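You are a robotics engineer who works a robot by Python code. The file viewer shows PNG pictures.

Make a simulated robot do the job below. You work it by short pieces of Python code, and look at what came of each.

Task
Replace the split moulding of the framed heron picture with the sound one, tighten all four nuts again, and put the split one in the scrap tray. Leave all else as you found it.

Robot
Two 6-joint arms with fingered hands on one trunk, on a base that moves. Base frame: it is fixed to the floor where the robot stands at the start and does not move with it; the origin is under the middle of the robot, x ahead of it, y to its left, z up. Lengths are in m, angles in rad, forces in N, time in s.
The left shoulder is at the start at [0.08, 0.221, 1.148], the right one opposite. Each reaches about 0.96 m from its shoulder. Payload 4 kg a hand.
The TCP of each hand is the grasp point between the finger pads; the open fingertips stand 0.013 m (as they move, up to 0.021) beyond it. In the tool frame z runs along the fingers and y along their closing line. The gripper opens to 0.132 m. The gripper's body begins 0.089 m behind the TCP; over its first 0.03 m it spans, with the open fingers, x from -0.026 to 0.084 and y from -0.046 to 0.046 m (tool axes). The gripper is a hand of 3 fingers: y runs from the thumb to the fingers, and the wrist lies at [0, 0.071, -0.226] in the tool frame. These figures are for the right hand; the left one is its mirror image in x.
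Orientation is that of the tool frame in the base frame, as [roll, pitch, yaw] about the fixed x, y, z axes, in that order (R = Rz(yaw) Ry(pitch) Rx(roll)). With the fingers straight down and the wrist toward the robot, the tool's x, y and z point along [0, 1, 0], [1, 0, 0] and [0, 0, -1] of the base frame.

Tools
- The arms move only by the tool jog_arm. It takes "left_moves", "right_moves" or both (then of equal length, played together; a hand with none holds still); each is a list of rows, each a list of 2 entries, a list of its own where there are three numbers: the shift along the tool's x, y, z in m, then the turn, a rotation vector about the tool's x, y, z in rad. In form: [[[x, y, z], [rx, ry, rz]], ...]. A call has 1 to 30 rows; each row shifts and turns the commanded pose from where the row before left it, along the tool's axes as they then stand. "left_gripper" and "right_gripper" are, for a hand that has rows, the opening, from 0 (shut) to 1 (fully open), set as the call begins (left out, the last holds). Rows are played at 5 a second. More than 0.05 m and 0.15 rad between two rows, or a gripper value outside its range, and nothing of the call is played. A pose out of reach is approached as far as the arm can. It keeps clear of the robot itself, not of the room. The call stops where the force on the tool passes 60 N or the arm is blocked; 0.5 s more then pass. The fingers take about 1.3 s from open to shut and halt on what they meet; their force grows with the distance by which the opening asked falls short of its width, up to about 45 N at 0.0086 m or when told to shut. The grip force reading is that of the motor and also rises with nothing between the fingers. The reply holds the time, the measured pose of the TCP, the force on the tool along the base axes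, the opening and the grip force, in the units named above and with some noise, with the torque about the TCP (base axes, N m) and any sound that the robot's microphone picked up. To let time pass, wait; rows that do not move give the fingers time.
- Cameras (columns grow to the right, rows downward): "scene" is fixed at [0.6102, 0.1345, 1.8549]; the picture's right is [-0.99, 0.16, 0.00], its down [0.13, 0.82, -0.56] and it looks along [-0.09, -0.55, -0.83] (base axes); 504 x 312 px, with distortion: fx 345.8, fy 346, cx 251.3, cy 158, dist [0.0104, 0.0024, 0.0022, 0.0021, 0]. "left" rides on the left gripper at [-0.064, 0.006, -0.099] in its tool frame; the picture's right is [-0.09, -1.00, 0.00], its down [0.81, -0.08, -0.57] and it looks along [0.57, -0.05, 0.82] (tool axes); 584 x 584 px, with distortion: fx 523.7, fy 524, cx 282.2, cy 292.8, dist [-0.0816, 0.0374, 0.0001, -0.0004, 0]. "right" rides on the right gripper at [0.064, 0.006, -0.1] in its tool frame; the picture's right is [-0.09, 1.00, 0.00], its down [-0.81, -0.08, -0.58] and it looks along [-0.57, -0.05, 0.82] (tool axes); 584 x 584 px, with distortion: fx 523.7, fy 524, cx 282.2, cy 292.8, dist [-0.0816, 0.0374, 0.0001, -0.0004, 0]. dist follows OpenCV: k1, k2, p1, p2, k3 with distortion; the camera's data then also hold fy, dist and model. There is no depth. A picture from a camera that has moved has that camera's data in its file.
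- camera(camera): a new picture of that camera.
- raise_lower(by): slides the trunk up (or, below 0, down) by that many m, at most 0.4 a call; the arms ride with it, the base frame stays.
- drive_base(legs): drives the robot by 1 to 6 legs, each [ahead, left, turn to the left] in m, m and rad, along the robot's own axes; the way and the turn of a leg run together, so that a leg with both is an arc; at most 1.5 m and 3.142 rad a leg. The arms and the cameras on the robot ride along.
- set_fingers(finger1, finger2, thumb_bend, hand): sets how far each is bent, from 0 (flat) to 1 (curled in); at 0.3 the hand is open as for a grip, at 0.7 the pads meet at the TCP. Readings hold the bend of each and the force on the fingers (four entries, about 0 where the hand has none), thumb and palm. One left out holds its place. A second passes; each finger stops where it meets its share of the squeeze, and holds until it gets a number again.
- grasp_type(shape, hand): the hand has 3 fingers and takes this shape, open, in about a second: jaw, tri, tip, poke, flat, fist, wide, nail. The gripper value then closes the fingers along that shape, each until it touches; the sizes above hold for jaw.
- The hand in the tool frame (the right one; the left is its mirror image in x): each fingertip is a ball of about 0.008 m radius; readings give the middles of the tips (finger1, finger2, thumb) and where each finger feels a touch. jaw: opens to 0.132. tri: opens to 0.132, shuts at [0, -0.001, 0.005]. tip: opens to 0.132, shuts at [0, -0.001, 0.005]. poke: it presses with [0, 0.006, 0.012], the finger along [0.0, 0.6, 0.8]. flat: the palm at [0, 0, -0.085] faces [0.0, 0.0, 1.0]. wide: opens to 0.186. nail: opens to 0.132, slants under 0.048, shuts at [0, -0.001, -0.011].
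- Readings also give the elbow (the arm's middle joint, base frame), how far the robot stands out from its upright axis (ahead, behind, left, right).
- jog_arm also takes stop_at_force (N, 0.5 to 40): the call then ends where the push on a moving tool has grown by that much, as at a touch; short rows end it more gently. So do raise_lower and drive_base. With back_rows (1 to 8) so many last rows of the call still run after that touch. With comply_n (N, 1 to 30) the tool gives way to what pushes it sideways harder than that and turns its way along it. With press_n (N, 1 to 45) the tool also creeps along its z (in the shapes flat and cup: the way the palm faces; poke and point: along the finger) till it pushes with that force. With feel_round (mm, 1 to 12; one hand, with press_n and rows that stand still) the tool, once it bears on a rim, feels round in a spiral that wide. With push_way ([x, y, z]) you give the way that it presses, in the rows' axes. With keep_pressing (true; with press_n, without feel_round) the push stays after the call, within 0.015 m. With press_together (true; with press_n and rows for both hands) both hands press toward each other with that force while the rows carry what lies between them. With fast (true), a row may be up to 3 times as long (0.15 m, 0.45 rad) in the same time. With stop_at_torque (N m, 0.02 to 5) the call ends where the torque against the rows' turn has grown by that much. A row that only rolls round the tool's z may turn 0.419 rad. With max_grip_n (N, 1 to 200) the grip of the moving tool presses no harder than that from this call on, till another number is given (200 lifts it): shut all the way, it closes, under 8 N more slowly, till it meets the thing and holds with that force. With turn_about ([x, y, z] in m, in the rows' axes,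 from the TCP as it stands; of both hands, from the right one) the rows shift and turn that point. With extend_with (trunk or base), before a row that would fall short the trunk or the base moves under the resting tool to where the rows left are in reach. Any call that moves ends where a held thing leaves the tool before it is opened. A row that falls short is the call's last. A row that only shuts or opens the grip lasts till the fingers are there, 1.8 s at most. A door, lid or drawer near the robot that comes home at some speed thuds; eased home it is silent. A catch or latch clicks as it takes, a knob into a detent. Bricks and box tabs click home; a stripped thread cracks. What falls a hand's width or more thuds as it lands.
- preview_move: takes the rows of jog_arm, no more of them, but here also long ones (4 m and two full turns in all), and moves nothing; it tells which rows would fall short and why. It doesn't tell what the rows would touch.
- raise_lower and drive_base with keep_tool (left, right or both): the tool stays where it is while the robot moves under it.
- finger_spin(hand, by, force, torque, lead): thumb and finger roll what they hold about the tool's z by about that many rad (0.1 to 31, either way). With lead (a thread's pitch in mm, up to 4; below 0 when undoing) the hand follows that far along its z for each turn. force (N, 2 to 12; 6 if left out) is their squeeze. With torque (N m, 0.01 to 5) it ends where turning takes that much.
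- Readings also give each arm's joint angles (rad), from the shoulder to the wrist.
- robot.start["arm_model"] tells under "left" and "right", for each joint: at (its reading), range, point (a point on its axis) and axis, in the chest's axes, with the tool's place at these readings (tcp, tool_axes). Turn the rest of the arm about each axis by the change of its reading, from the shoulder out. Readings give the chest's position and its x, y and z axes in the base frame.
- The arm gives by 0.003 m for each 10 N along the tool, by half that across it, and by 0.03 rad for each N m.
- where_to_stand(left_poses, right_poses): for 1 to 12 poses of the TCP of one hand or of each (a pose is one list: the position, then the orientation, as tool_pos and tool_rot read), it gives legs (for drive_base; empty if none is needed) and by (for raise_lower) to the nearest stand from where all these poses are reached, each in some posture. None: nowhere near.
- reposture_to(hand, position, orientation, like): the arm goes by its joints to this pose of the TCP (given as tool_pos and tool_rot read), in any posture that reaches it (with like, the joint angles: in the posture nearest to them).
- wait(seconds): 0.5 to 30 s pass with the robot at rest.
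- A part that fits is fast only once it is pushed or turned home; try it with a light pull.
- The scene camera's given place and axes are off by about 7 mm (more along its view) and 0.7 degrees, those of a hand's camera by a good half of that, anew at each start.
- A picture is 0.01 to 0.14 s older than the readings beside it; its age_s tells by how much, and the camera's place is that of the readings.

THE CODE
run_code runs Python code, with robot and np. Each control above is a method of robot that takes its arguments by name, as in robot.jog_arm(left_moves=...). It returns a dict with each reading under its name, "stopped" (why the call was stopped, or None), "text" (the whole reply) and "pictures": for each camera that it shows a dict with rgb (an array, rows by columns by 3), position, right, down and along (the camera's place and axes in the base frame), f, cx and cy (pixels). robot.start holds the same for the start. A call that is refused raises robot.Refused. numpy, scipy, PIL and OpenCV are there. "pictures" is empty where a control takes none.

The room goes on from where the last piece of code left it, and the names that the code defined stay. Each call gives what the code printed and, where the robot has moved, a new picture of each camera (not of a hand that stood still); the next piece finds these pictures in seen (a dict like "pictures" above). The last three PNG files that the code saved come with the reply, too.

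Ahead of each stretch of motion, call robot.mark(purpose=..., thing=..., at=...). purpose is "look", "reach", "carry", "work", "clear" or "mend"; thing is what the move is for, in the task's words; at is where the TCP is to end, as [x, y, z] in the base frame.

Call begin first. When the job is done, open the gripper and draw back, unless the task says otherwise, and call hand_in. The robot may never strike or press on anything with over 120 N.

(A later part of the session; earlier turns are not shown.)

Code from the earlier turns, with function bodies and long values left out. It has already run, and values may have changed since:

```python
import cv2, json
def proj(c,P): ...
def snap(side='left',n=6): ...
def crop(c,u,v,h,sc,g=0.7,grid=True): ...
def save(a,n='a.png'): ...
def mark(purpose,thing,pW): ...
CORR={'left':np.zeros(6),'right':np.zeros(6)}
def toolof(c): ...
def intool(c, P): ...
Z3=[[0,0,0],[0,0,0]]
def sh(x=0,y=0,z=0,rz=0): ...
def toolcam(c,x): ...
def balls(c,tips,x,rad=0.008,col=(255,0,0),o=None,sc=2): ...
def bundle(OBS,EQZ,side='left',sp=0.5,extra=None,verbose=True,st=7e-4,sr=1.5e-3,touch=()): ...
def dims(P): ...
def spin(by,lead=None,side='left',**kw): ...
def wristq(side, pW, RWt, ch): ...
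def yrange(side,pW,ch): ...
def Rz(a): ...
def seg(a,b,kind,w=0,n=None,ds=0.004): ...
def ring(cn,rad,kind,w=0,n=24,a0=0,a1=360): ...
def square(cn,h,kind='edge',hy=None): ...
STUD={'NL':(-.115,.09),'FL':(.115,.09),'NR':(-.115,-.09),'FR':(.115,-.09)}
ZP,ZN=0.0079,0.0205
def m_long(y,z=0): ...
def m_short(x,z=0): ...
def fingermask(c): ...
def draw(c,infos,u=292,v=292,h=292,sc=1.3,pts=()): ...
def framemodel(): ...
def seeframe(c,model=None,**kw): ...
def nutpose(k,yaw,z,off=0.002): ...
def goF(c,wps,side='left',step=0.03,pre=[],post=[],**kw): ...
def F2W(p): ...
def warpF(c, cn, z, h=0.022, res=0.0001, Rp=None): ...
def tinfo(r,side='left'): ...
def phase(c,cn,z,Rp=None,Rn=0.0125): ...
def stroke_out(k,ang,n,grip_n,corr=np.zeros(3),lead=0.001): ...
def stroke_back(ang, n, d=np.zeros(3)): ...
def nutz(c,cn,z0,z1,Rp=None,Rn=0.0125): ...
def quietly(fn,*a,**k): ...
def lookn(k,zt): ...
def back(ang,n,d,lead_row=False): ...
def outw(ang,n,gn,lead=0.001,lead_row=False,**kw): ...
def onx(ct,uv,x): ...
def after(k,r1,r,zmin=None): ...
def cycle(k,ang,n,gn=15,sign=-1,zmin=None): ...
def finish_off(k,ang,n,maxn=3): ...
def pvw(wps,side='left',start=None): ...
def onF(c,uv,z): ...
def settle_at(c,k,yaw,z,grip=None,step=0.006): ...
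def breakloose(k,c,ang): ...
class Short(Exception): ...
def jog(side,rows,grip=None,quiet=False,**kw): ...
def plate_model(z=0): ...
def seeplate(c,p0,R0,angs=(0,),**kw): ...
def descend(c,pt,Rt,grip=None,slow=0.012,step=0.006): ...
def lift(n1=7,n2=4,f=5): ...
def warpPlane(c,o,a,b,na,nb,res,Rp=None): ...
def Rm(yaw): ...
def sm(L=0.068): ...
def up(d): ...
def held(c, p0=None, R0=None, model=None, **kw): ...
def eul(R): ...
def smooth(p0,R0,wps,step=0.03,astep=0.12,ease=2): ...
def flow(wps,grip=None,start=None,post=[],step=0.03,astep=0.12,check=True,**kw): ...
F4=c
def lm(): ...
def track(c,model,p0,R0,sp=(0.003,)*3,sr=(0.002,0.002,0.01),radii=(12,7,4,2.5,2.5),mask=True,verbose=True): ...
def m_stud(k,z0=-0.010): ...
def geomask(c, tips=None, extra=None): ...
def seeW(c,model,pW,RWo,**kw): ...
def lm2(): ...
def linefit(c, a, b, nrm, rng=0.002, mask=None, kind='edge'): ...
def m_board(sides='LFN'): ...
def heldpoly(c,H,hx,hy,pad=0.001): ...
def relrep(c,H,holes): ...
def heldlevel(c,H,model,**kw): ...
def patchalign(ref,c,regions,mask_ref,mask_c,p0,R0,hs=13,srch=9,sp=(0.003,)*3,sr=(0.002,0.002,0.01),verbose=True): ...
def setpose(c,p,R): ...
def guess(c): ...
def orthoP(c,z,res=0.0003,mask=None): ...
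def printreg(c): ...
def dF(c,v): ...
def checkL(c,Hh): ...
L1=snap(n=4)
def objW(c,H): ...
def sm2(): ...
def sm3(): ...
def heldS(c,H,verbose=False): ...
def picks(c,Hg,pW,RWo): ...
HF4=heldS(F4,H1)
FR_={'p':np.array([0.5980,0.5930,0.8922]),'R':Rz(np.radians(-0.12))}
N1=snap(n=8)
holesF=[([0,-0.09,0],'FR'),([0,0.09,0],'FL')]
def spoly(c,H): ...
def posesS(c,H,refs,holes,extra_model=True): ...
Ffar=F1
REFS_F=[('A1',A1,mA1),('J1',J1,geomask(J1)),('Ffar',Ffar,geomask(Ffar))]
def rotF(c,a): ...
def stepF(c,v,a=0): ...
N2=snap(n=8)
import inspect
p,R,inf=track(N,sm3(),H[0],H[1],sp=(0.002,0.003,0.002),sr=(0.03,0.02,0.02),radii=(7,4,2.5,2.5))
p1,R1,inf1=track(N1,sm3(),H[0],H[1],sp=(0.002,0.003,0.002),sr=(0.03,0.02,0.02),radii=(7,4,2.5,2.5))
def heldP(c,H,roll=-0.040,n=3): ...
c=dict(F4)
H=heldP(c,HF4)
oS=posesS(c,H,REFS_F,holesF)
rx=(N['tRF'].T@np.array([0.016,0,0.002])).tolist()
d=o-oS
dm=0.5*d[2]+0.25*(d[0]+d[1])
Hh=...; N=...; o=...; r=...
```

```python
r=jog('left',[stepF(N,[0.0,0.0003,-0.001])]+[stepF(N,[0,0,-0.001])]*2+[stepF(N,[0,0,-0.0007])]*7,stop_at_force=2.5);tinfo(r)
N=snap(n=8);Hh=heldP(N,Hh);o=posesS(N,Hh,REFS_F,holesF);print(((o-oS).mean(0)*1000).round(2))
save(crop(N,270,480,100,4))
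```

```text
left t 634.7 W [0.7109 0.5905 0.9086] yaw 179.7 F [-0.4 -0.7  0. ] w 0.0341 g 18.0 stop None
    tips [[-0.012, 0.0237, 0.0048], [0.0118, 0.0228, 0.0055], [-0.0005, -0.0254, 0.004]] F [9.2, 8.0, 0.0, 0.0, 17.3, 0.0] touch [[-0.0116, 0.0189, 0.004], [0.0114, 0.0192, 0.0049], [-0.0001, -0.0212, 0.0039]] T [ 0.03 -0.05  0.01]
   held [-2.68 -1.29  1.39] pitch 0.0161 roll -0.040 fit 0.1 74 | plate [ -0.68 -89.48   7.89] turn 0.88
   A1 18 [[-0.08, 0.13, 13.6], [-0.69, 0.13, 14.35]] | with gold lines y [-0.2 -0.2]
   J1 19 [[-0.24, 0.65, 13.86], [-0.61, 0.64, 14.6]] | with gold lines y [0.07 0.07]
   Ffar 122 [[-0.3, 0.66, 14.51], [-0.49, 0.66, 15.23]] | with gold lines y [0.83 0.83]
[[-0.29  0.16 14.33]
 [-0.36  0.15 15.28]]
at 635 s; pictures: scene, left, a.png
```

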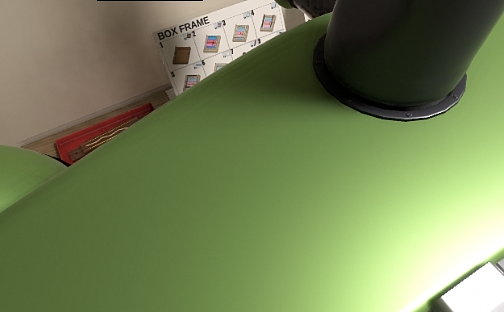

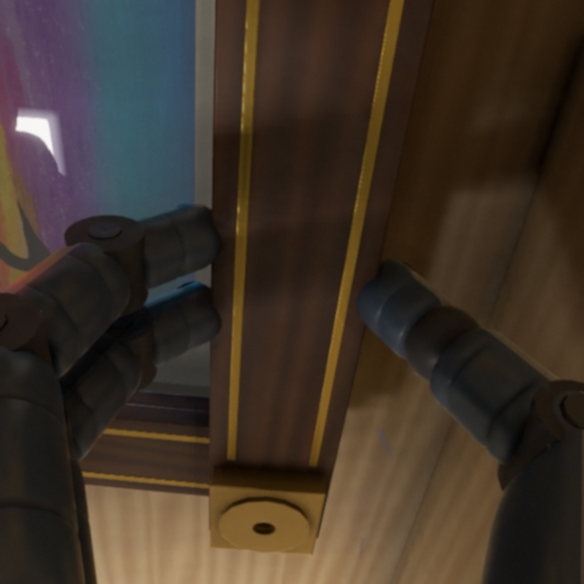

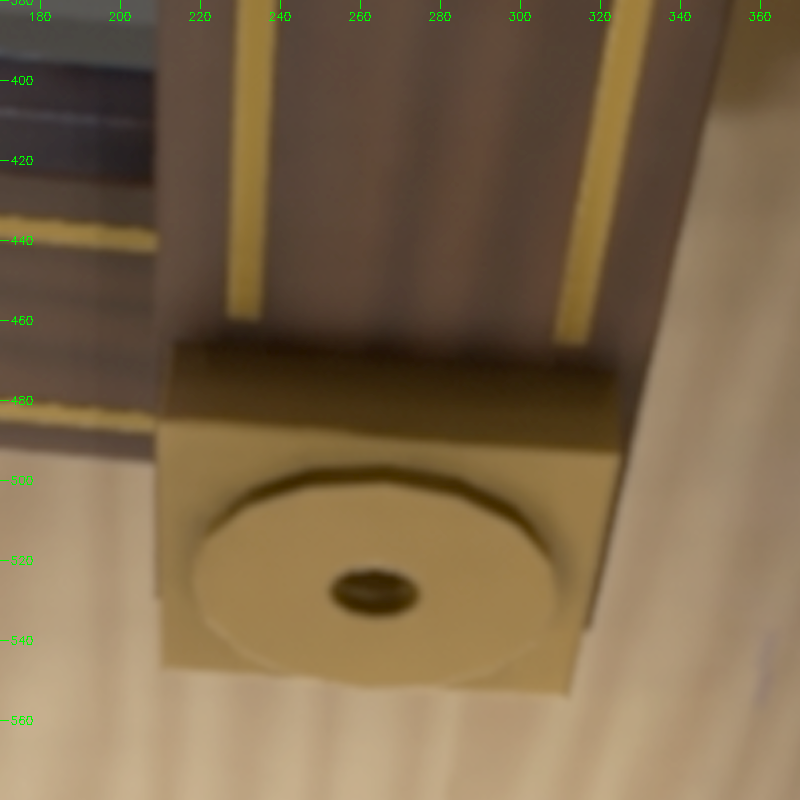

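```python
r=jog('left',[stepF(N,[0.0002,0,-0.002])]+[stepF(N,[0,0,-0.003])]*3+[stepF(N,[0,0,-0.001])]*6,stop_at_force=3.5);tinfo(r)
N=snap(n=8);Hh=heldP(N,Hh);o=posesS(N,Hh,REFS_F,holesF);print(((o-oS)*1000).round(2)[2])
save(np.hstack([crop(N,250,480,100,4),crop(F4,250,480,100,4)]))
```

```text
left t 636.6 W [0.7127 0.5907 0.8981] yaw 179.7 F [-0.7 -0.6  0.5] w 0.0342 g 17.7 stop stopped in row 7 (left hand): the force on the tool changed by as much as w
    tips [[-0.012, 0.0237, 0.0048], [0.0118, 0.0228, 0.0055], [0.0004, -0.0257, 0.0033]] F [10.2, 8.1, 0.0, 0.1, 17.3, 0.1] touch [[-0.0121, 0.0192, 0.0042], [0.0107, 0.0188, 0.0049], [0.0, -0.0214, 0.0033]] T [ 0.08 -0.03  0.01]
   held [-2.62 -1.25  1.  ] pitch -0.0170 roll -0.040 fit 0.09 75 | plate [ -0.13 -89.37   7.89] turn -0.86
   A1 15 [[-0.15, -0.01, -0.46], [0.14, -0.14, 6.47]] | with gold lines y [-0.7  -0.83]
   J1 11 [[-0.07, 0.35, -0.08], [0.26, 0.22, 6.85]] | with gold lines y [-0.21 -0.35]
   Ffar 90 [[0.27, 0.63, 0.43], [0.32, 0.5, 7.36]] | with gold lines y [0.56 0.42]
[[ 0.05  0.31 -0.31]
 [ 0.31  0.17  6.84]]
at 637 s; pictures: scene, left, a.png
```

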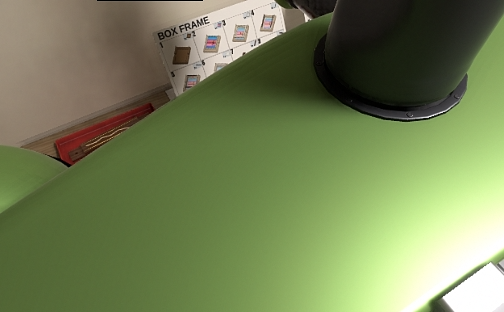

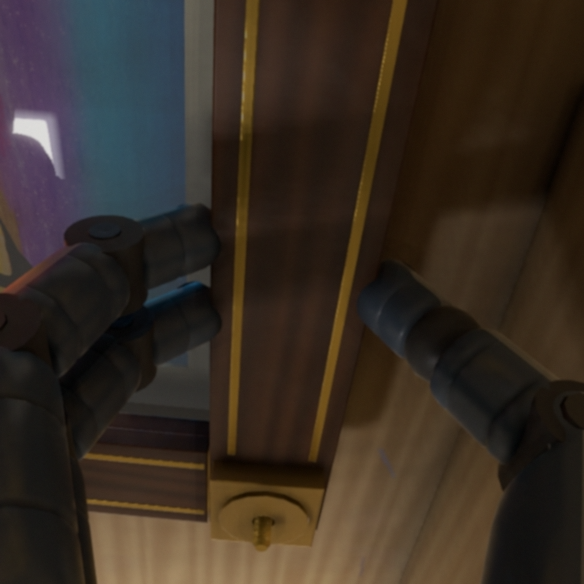

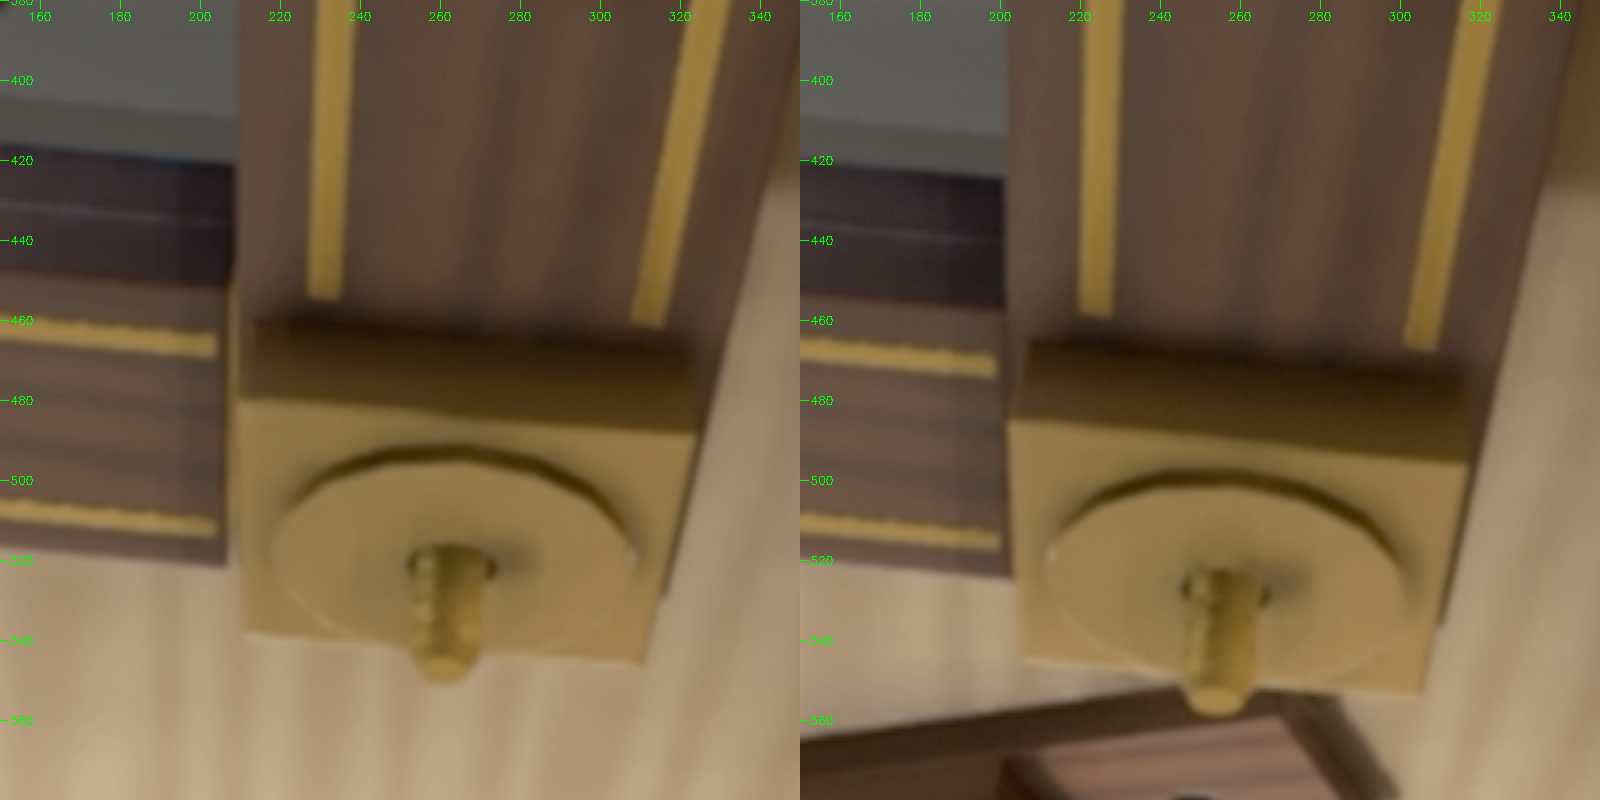

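```python
r=jog('left',[stepF(N,[0.0003,-0.0004,0],-0.004),stepF(N,[0.0003,-0.0004,0],-0.004),Z3,Z3]);tinfo(r)
N=snap(n=8);Hh=heldP(N,Hh);o=posesS(N,Hh,REFS_F,holesF);print(((o-oS)*1000).round(2)[2])
save(np.hstack([crop(N,250,480,100,4),crop(F4,250,480,100,4)]))
```

```text
left t 637.5 W [0.7129 0.5901 0.8982] yaw 179.2 F [-0.8  1.8 -0.2] w 0.0345 g 18.0 stop None
    tips [[-0.012, 0.0237, 0.0048], [0.0118, 0.0228, 0.0055], [0.0004, -0.0257, 0.0033]] F [10.3, 7.7, 0.0, 0.1, 17.1, 0.0] touch [[-0.0127, 0.0197, 0.0036], [0.0116, 0.0179, 0.0052], [0.0002, -0.0211, 0.0041]] T [ 0.06 -0.01  0.04]
   held [-2.66 -1.24  1.11] pitch -0.0166 roll -0.040 fit 0.13 74 | plate [ -0.15 -89.48   7.9 ] turn -0.86
   A1 12 [[0.25, -0.45, 0.18], [0.47, -0.58, 7.18]] | with gold lines y [-0.29 -0.43]
   J1 10 [[0.19, 0.27, 0.06], [0.38, 0.14, 7.07]] | with gold lines y [-0.41 -0.54]
   Ffar 92 [[0.36, 0.07, 0.49], [0.42, -0.06, 7.48]] | with gold lines y [0.19 0.06]
[[ 0.15 -0.25 -0.25]
 [ 0.41 -0.39  6.96]]
at 638 s; pictures: scene, a.png
```

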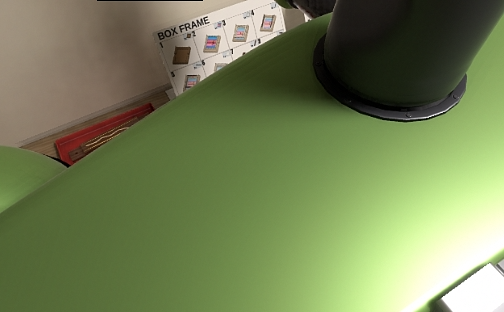

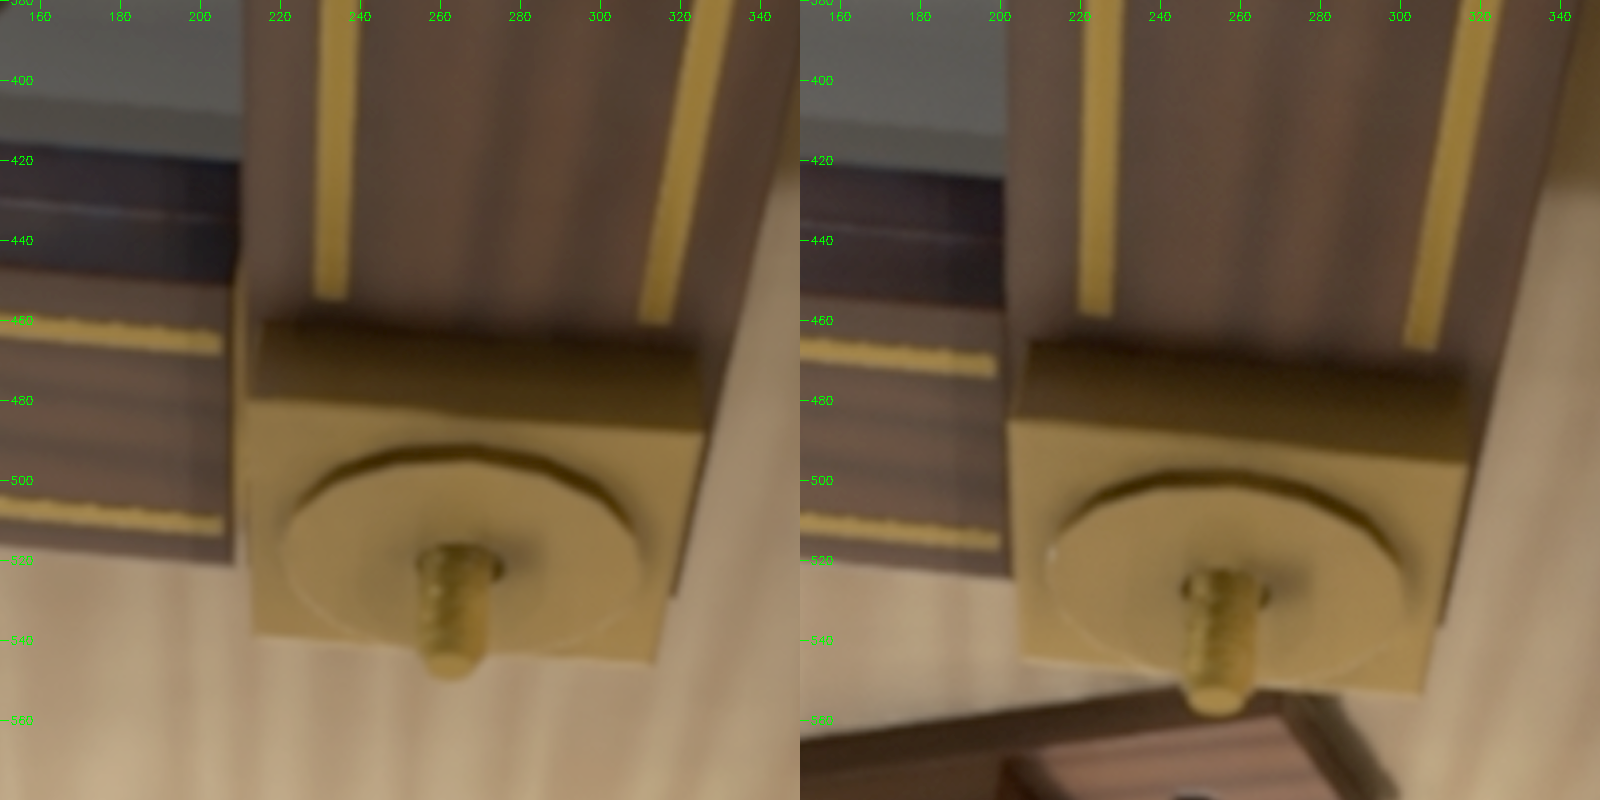

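```python
print(L1['tpF'],L1['tRF'].round(3))
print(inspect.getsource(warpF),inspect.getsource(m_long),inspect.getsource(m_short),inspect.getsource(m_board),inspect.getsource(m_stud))
save(crop(L1,292,292,292,1.6,grid=False),'a.png');save(crop(L1,270,470,90,5),'b.png')
```

```text
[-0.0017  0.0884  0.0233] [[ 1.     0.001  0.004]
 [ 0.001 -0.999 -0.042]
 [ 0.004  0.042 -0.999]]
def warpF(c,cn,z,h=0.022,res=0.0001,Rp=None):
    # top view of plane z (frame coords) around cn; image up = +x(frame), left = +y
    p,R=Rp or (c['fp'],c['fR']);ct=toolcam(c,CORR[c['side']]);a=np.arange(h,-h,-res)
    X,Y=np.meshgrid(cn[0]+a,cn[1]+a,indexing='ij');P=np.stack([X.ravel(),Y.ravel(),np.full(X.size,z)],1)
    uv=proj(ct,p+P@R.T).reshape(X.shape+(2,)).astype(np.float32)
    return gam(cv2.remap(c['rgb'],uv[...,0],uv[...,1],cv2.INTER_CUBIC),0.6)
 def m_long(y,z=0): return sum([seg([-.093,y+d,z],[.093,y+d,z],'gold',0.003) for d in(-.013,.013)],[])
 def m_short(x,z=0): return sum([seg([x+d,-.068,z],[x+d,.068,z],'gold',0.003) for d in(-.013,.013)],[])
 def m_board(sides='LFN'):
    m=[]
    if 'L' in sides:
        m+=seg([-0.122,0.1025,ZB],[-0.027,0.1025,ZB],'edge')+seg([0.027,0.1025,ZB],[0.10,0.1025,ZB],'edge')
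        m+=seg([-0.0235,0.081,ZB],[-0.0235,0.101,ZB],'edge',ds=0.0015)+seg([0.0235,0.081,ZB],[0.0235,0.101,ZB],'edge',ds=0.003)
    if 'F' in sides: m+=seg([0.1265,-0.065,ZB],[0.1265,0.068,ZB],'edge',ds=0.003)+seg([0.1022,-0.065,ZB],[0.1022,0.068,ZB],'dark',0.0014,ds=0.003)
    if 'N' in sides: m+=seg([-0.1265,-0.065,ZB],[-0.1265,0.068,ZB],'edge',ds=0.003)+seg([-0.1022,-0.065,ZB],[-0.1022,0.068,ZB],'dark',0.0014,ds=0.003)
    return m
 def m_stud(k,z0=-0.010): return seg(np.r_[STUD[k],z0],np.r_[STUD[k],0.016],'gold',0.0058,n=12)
at 638 s; pictures: a.png, b.png
```

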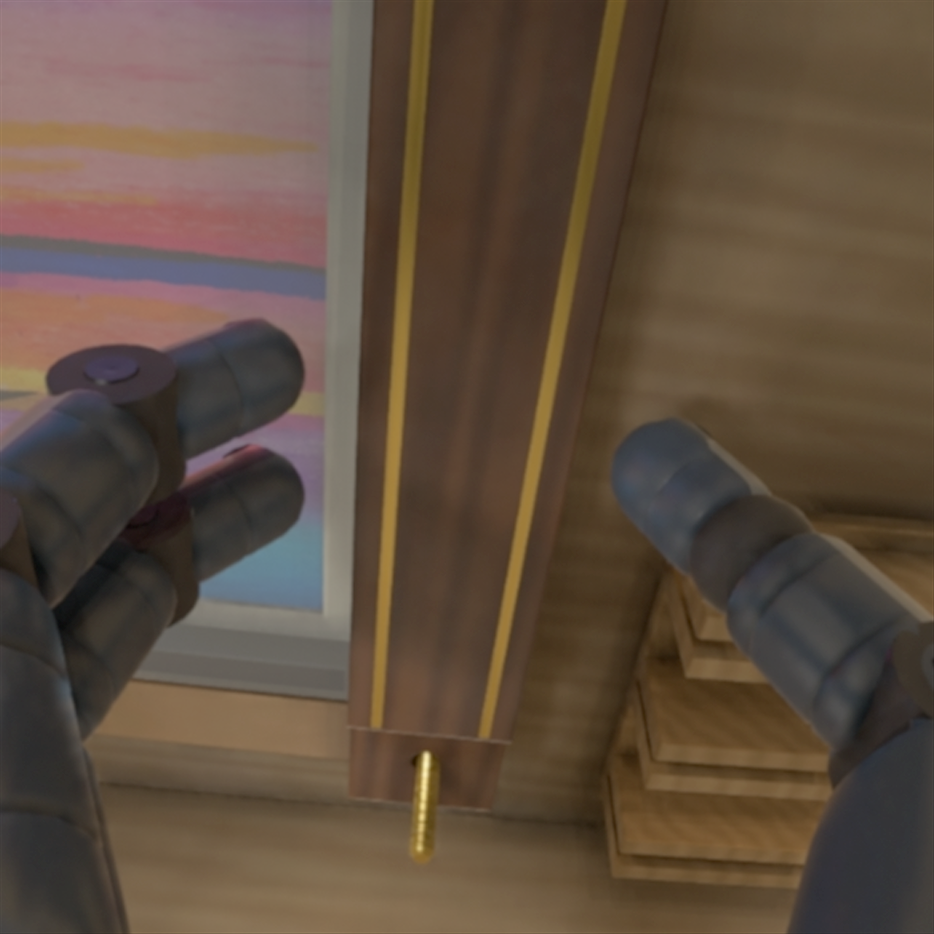

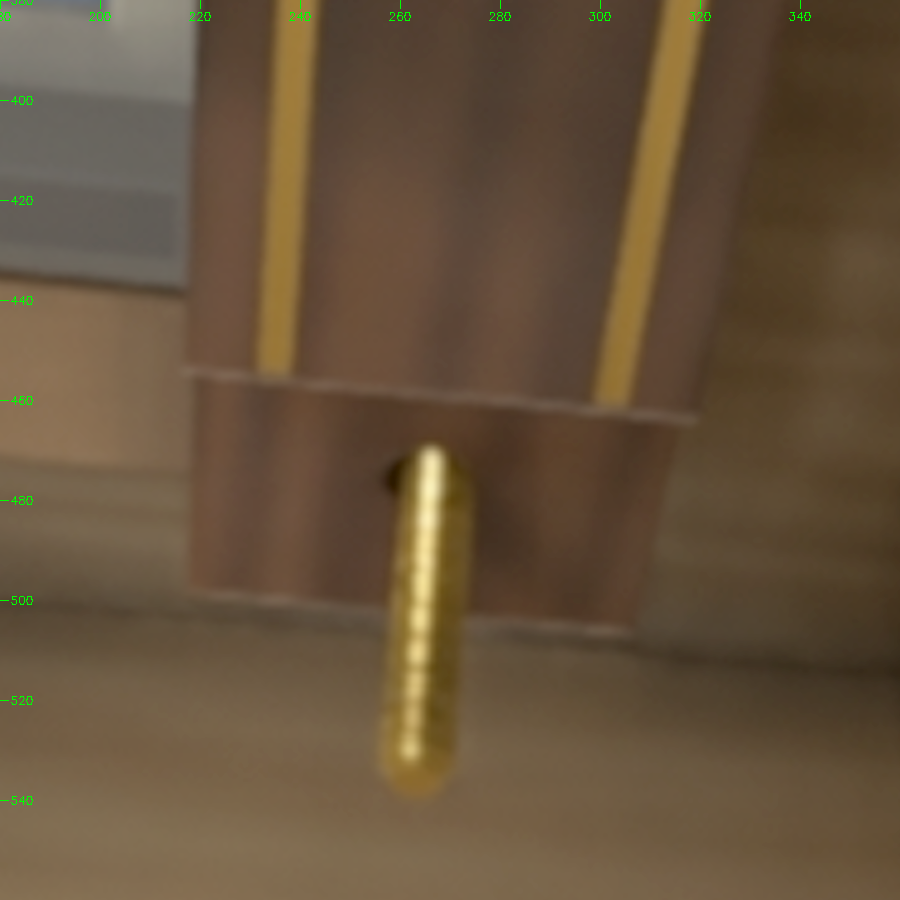

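```python
def stepP(c,v,ax=0,az=0,ay=0): return [dF(c,v).tolist(),(c['tRF'].T@np.array([ax,ay,az])).tolist()]
r=jog('left',[stepP(N,[0,0,-0.0007],-0.008)]*5+[Z3],stop_at_force=3.5);tinfo(r)
N=snap(n=8);Hh=heldP(N,Hh);o=posesS(N,Hh,REFS_F,holesF);print(((o-oS)*1000).round(2)[2])
save(np.hstack([crop(N,250,480,100,4),crop(F4,250,480,100,4)]))
```

```text
left t 639.1 W [0.7129 0.5902 0.8981] yaw 179.3 F [-0.2  0.8  0.8] w 0.0342 g 17.7 stop stopped in row 5 (left hand): the force on the tool changed by as much as w
    tips [[-0.0115, 0.0239, 0.004], [0.0118, 0.0228, 0.0055], [0.0004, -0.0257, 0.0033]] F [10.4, 8.0, 0.1, 0.1, 17.4, 0.0] touch [[-0.0114, 0.0185, 0.0041], [0.011, 0.0194, 0.0055], [-0.0001, -0.0213, 0.0044]] T [ 0.01 -0.    0.08]
   held [-2.51 -1.17  0.84] pitch -0.0451 roll -0.040 fit 0.12 75 | plate [ -0.15 -89.28   7.89] turn -0.75
   A1 14 [[0.59, -0.32, 0.5], [0.5, -0.46, 7.39]] | with gold lines y [ 0.03 -0.1 ]
   J1 11 [[0.85, -0.95, 0.95], [0.84, -1.08, 7.84]] | with gold lines y [0.59 0.46]
   Ffar 78 [[0.32, -0.04, 0.73], [0.5, -0.17, 7.62]] | with gold lines y [0.3  0.17]
[[ 0.11 -0.37 -0.02]
 [ 0.49 -0.5   7.09]]
at 639 s; pictures: scene, a.png
```

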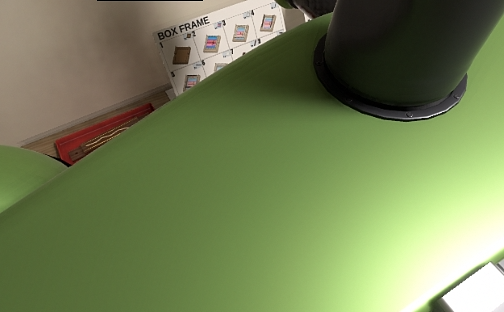

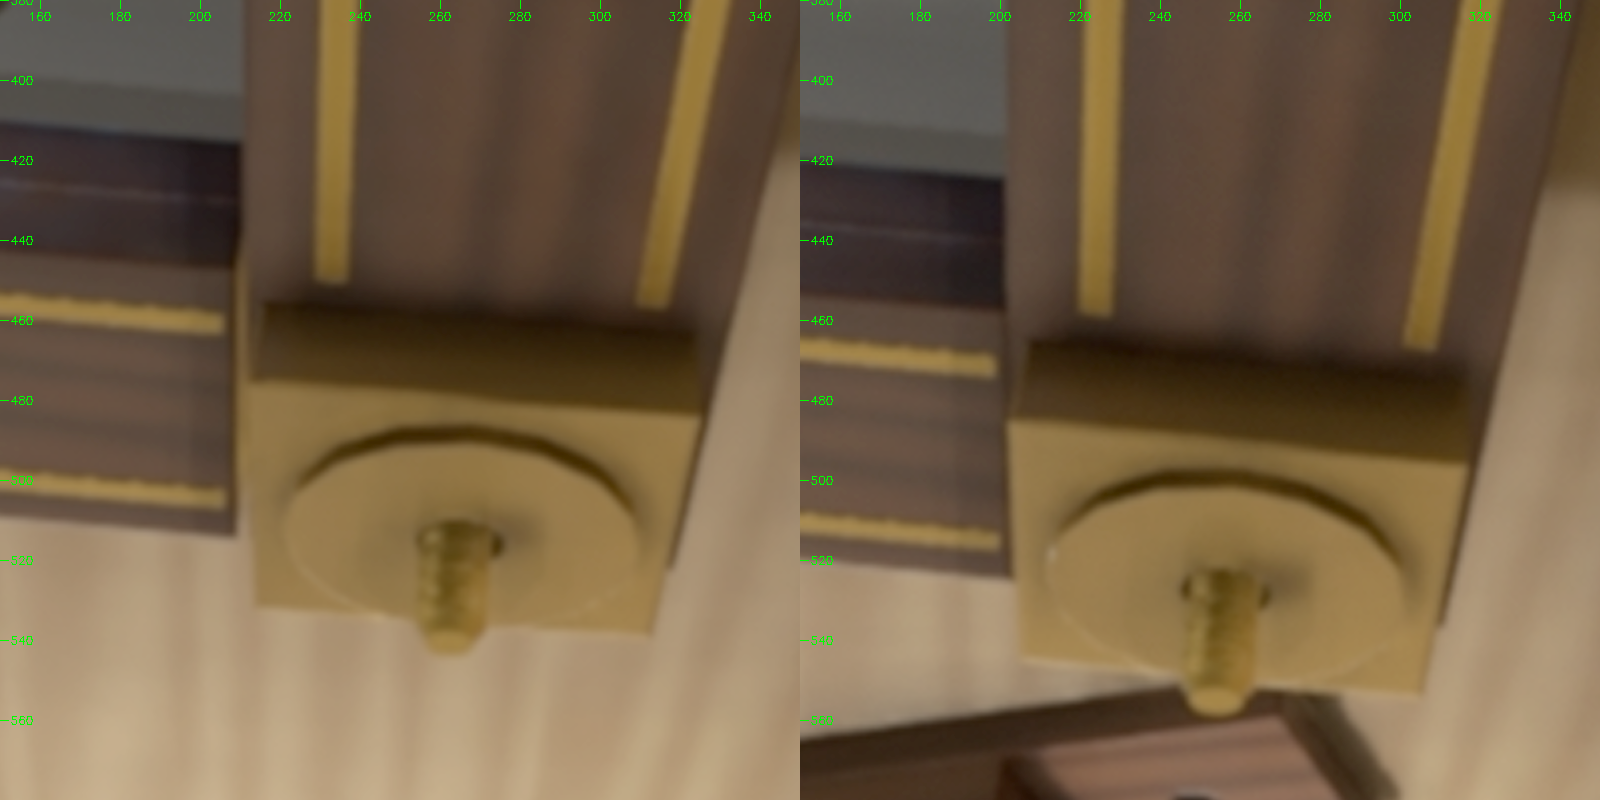

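```python
def gridF(c,cn,z,h=0.026,res=0.00007,Rp=None):
    o=np.ascontiguousarray(warpF(c,cn,z,h,res,Rp));n=o.shape[0]
    for d in np.arange(-25,26,1):
        k=int(round((h-d/1000)/res));L=14 if d%5==0 else 6
        cv2.line(o,(k,0),(k,L),(0,255,0),1);cv2.line(o,(0,k),(L,k),(0,255,0),1);cv2.line(o,(k,n-1),(k,n-1-L),(0,255,0),1);cv2.line(o,(n-1,k),(n-1-L,k),(0,255,0),1)
        if d%5==0: cv2.putText(o,str(d),(k-8,28),0,0.4,(0,255,0),1);cv2.putText(o,str(d),(16,k+4),0,0.4,(0,255,0),1)
    for d in(-18,0,18):
        k=int(round((h-d/1000)/res))
        for t in range(0,n,12): o[k,t:t+3]=(0,255,255);o[t:t+3,k]=(0,255,255)
    return o
save(np.hstack([gridF(L1,STUD['FL'],0),gridF(L1,STUD['FL'],-0.0075)]),'a.png')
for nm in ('K1','K2','K3','J1','G1','G2','REFL','T1','T2','E1','E2'):
    c=globals()[nm];print(nm,c.get('tpF'),toolof(c)[0].round(3))
```

```text
K1 [-0.0046 -0.0045  0.0306] [0.608 0.314 0.894]
K2 [0.0019 0.0571 0.0386] [0.599 0.65  0.931]
K3 [-0.0002  0.0872  0.0401] [0.599 0.682 0.931]
J1 [0.0098 0.1002 0.1569] [0.61  0.691 1.05 ]
G1 [-0.      0.0903  0.0328] [0.599 0.684 0.925]
G2 [ 0.0014  0.0894 -0.0008] [0.599 0.684 0.891]
REFL [0.0039 0.0911 0.0362] [0.601 0.683 0.928]
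T1 None [0.89  0.667 1.03 ]
T2 None [0.882 0.662 1.023]
E1 [-0.1155  0.0894  0.0504] [0.482 0.682 0.944]
E2 [-0.1144  0.0888  0.0363] [0.482 0.682 0.929]
at 639 s; pictures: a.png
```

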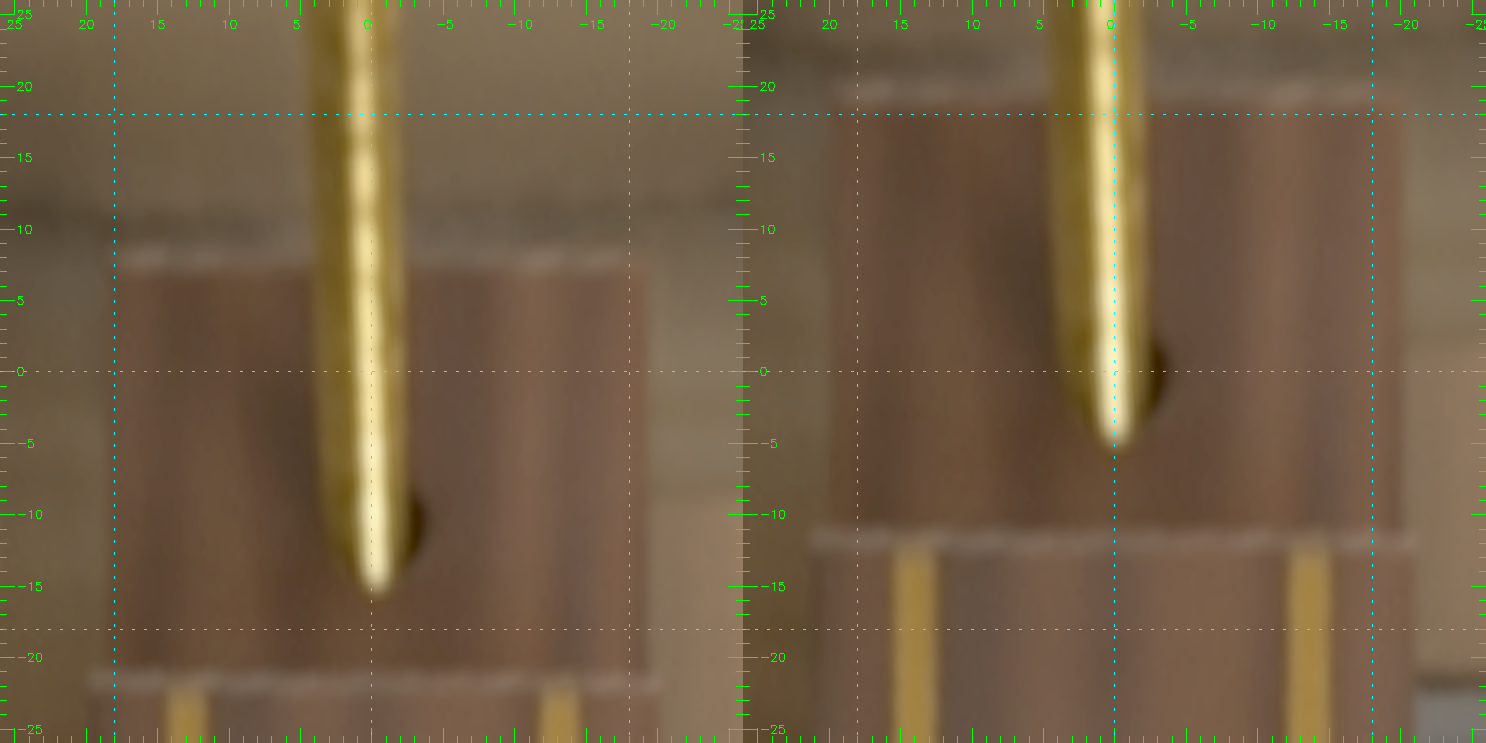

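```python
c=dict(Ffar)
zb=0.8495-FR_['p'][2]+0.0075
ct=toolcam(c,CORR['left'])
def hitF(c,uv,z):
    ct=toolcam(c,CORR['left']);from scipy.optimize import least_squares
    f=lambda q:proj(ct,(c['fp']+c['fR']@np.r_[q,z])[None])[0]-uv
    return least_squares(f,c['tpF'][:2]).x
h=hitF(c,np.array([409/1.6,862/1.6]),zb);print(h,zb)
save(gridF(c,h,zb,res=0.00006),'a.png')
for nm,c,H in (('F4',F4,heldP(F4,HF4)),('N',N,Hh)):
    m=seg([0,-0.09,0.0105],[0,-0.09,0.017],'gold',0.0058,n=12)
    o=gridF(c,(0,-0.09),0.0099,Rp=H);save(o,nm+'.png')
```

```text
[ 0.114  -0.2255] -0.03519999999999996
   held [-1.99  0.98  0.27] pitch -0.0054 roll -0.040 fit 0.13 75 | plate [  0.12 -89.86   7.9 ] turn -1.0
at 639 s; pictures: a.png, F4.png, N.png
```

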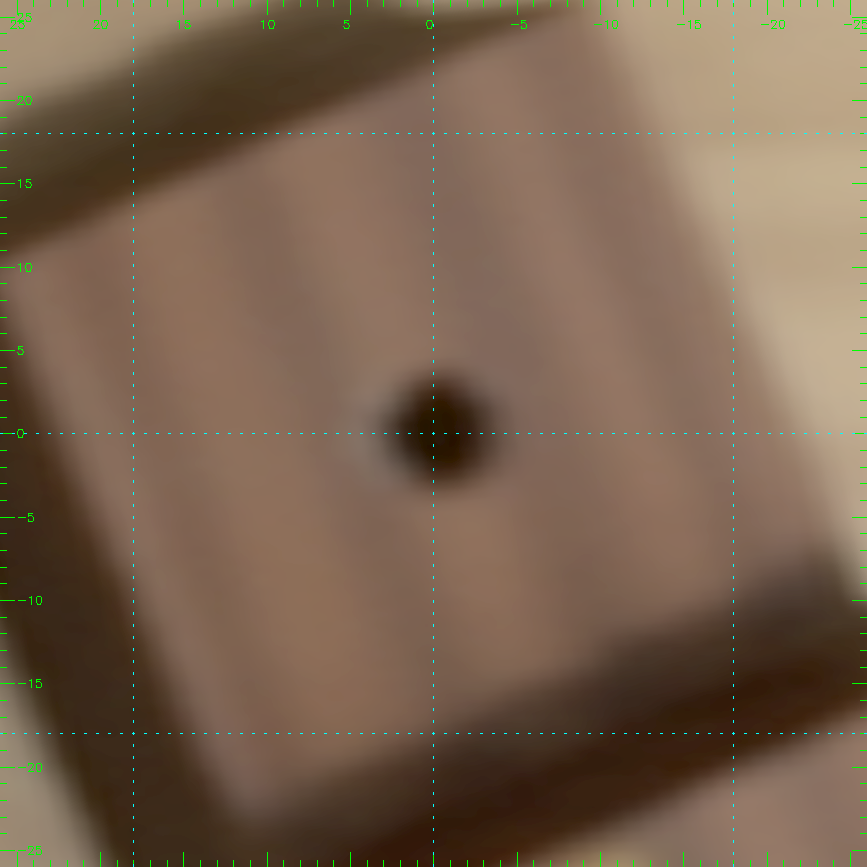

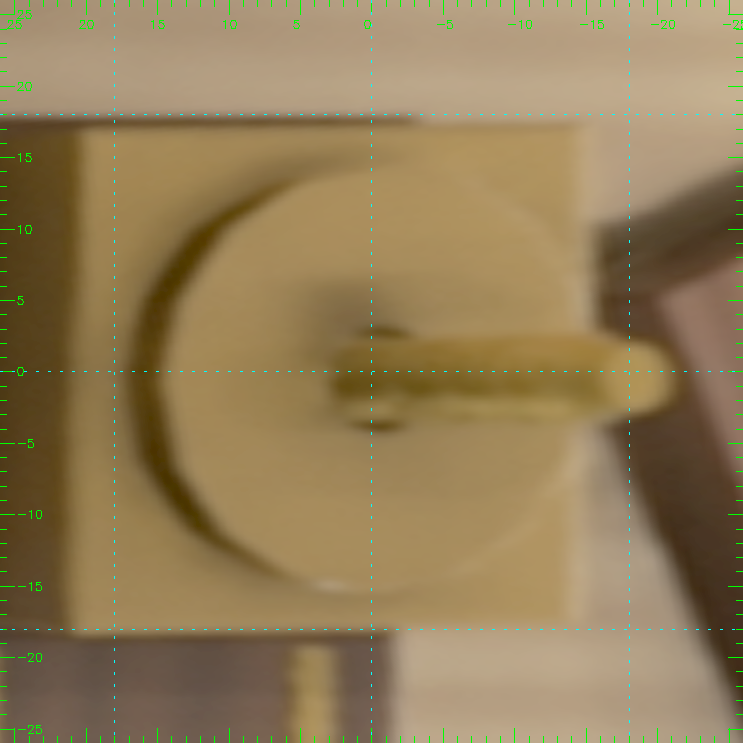

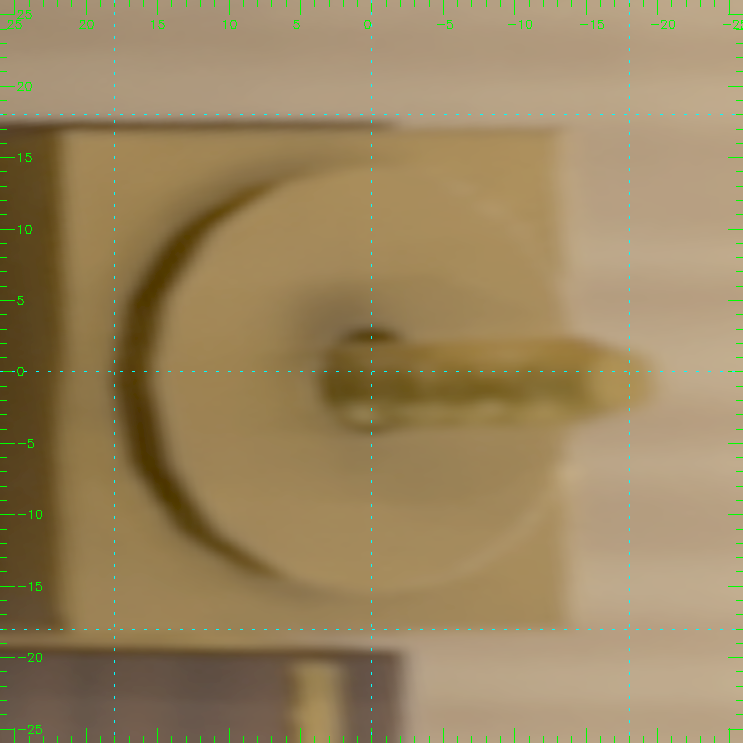

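```python
r=jog('left',[stepP(N,[0,0,0.0017],-0.011)]*2+[stepP(N,[0,-0.0006,0]),Z3,Z3]);tinfo(r)
N=snap(n=8);Hh=heldP(N,Hh);o=posesS(N,Hh,REFS_F,holesF);print(((o-oS)*1000).round(2)[2])
save(np.hstack([gridF(N,(0,-0.09),0.0099,Rp=Hh),crop(N,250,480,92.9,4)[:743]]))
```

```text
left t 640.5 W [0.7125 0.5874 0.9058] yaw 178.7 F [-2.3  1.1 11.2] w 0.0298 g 17.6 stop None
    tips [[-0.012, 0.02, 0.0041], [0.0118, 0.0198, 0.004], [0.0006, -0.0191, 0.0012]] F [10.7, 9.4, 0.0, 0.0, 12.0, 0.0] touch [[-0.0121, 0.0202, 0.011], [0.011, 0.0189, 0.0133], [0.0, -0.0212, 0.0121]] T [0.   0.21 0.02]
   held [-2.1  -0.88  6.73] pitch 0.0038 roll -0.041 fit 0.33 53 | plate [  0.25 -90.08   7.9 ] turn 1.31
   A1 17 [[1.32, -2.26, 10.35], [0.46, -2.4, 3.43]] | with gold lines y [-1.9  -2.04]
   J1 16 [[1.02, -1.94, 10.15], [0.07, -2.07, 3.23]] | with gold lines y [-2.11 -2.25]
   Ffar 99 [[1.16, -1.62, 10.81], [0.13, -1.76, 3.88]] | with gold lines y [-1.12 -1.26]
[[ 0.95 -1.95 10.07]
 [ 0.12 -2.08  3.35]]
at 641 s; pictures: scene, left, a.png
```

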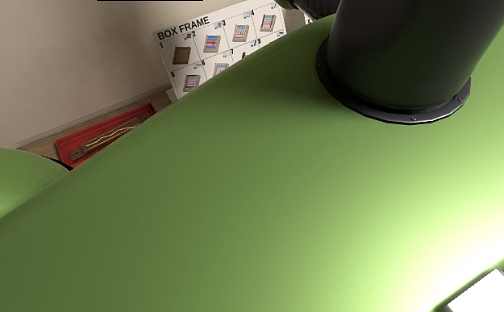

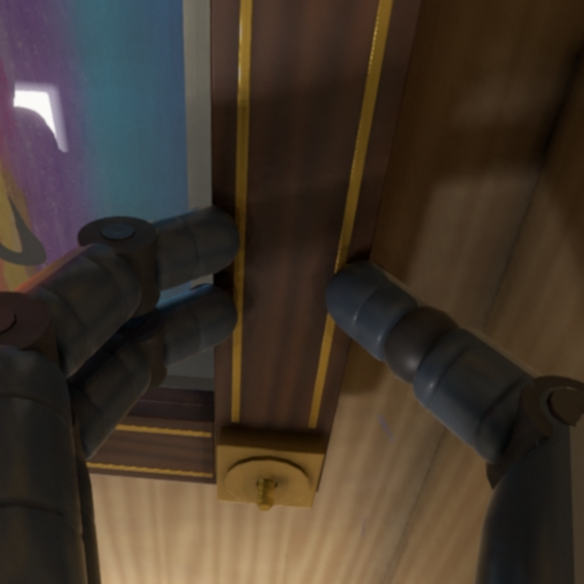

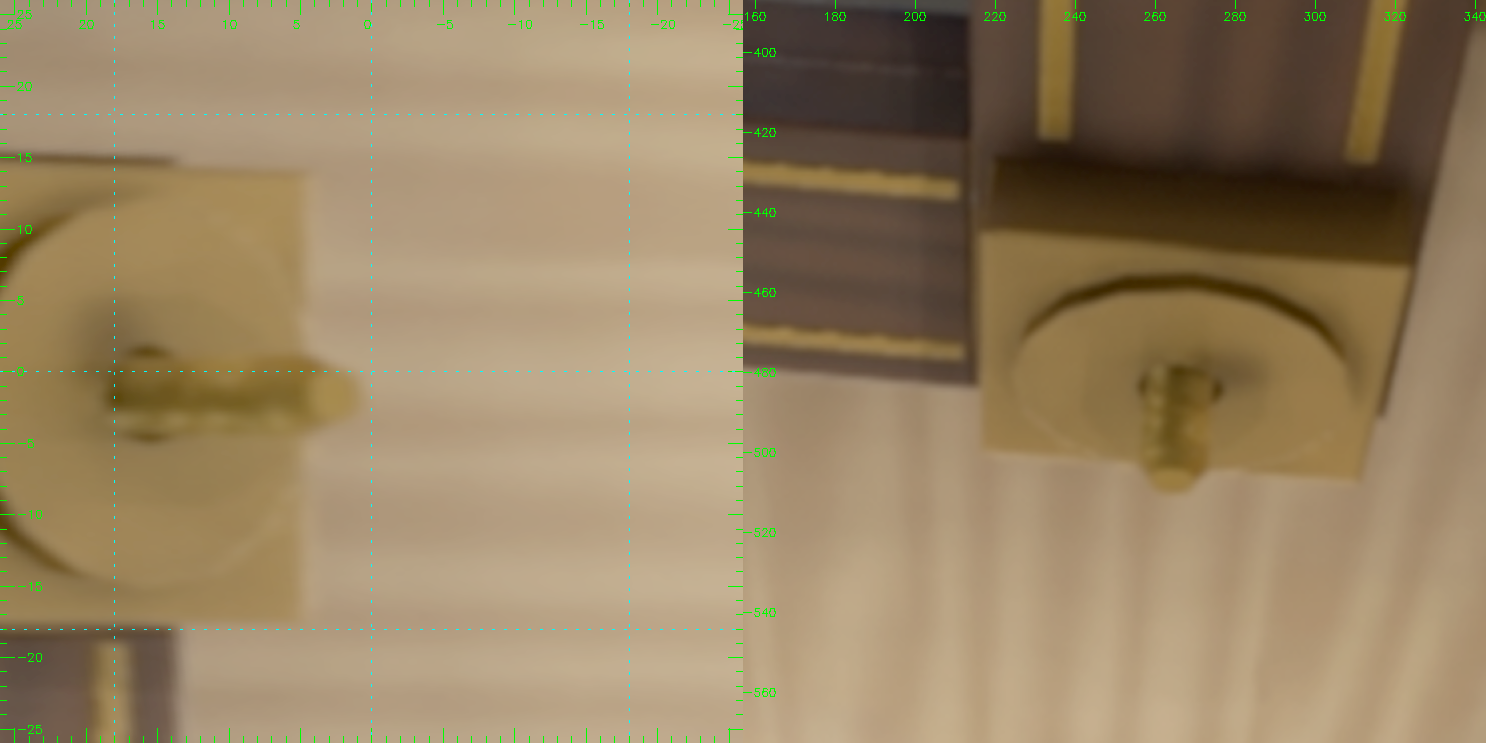

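```python
H=(Hh[0]+np.array([0,0,0.007]),Hh[1]);H=heldP(N,H);H=heldP(N,H);Hh=H;o=posesS(N,Hh,REFS_F,holesF);print(((o-oS)*1000).round(2)[2])
save(np.hstack([gridF(N,(0,-0.09),0.0099,Rp=Hh),gridF(F4,(0,-0.09),0.0099,Rp=heldP(F4,HF4))]))
```

```text
held [-3.38 -0.68 10.05] pitch -0.0746 roll -0.040 fit 0.11 68 | plate [ -0.59 -89.3    7.89] turn -0.09
   held [-3.4  -0.68 10.06] pitch -0.0744 roll -0.041 fit 0.11 68 | plate [ -0.62 -89.33   7.89] turn 0.12
   A1 17 [[0.43, -1.07, -0.05], [0.78, -1.21, 7.09]] | with gold lines y [-0.71 -0.85]
   J1 16 [[0.12, -0.75, -0.24], [0.39, -0.89, 6.9]] | with gold lines y [-0.92 -1.06]
   Ffar 99 [[0.27, -0.43, 0.42], [0.44, -0.57, 7.54]] | with gold lines y [ 0.07 -0.07]
[[ 0.05 -0.76 -0.32]
 [ 0.43 -0.9   7.02]]
   held [-1.99  0.98  0.27] pitch -0.0054 roll -0.040 fit 0.13 75 | plate [  0.12 -89.86   7.9 ] turn -1.0
at 641 s; pictures: a.png
```

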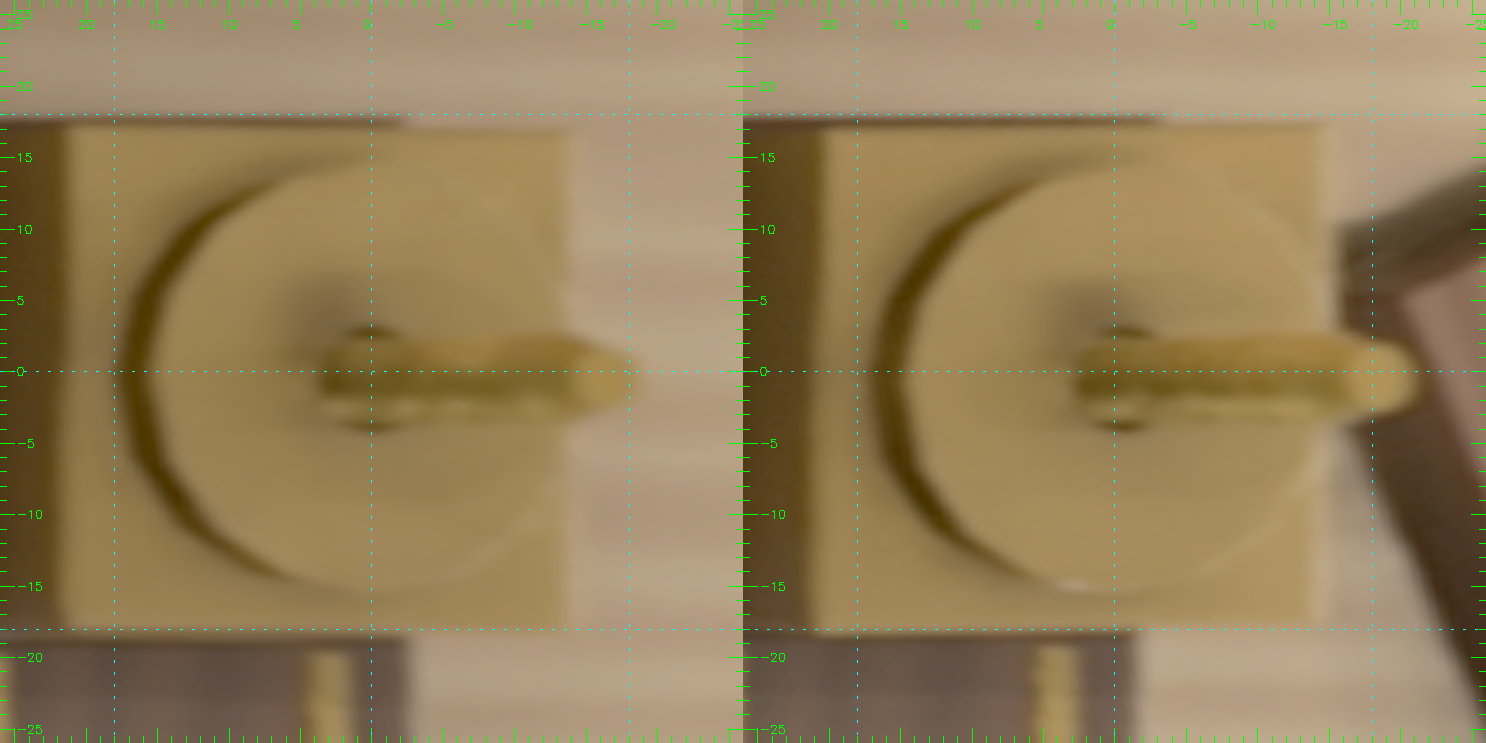

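```python
mark('clear','far short moulding',F2W([0.113,-0.002,0.04]))
r=jog('left',[Z3,up(0.006),up(0.014)],grip=0.049/0.132,quiet=True);tinfo(r)
mark('mend','sound moulding, to free the lap at the far left corner',F2W([0.03,0.089,0.001]))
r=flow([(F2W([0.108,0.003,0.046]),Rm(-177)),(F2W([0.07,0.045,0.052]),Rm(-138)),(F2W([0.032,0.086,0.043]),Rm(-93)),(F2W([0.03,0.089,0.028]),Rm(-90))],post=[Z3,Z3],step=0.025)
P1=snap(n=8);seeframe(P1,model=m_long(.09)[:]+[m for m in m_board('F') if 0],mask=geomask(P1))
save(crop(P1,292,292,292,1.6,grid=False),'a.png');save(crop(P1,260,420,110,4.5),'b.png')
```

```text
tips [[-0.012, 0.0327, 0.0044], [0.012, 0.0315, 0.0053], [0.0003, -0.0342, 0.0035]] F [0.1, 0.0, 0.1, 0.0, 0.0, 0.0] touch None T [-0.   -0.01  0.  ]
left t 646.9 W [0.6281 0.682  0.9204] yaw -89.7 F [0.2 0.2 0.1] w 0.0488 g 0.1 stop None
  track n 61 / 61 inl 61 med 0.09 dx [-0.   1.4 -0.5 -0.  -0.1  0.9] sd [3.  0.1 0.6 2.  2.  1.6]
  frame in W [0.598  0.5944 0.8917] yaw -0.07 | tcp in frame [0.0298 0.0887 0.0284] yaw -89.80
at 647 s; pictures: scene, left, a.png, b.png
```

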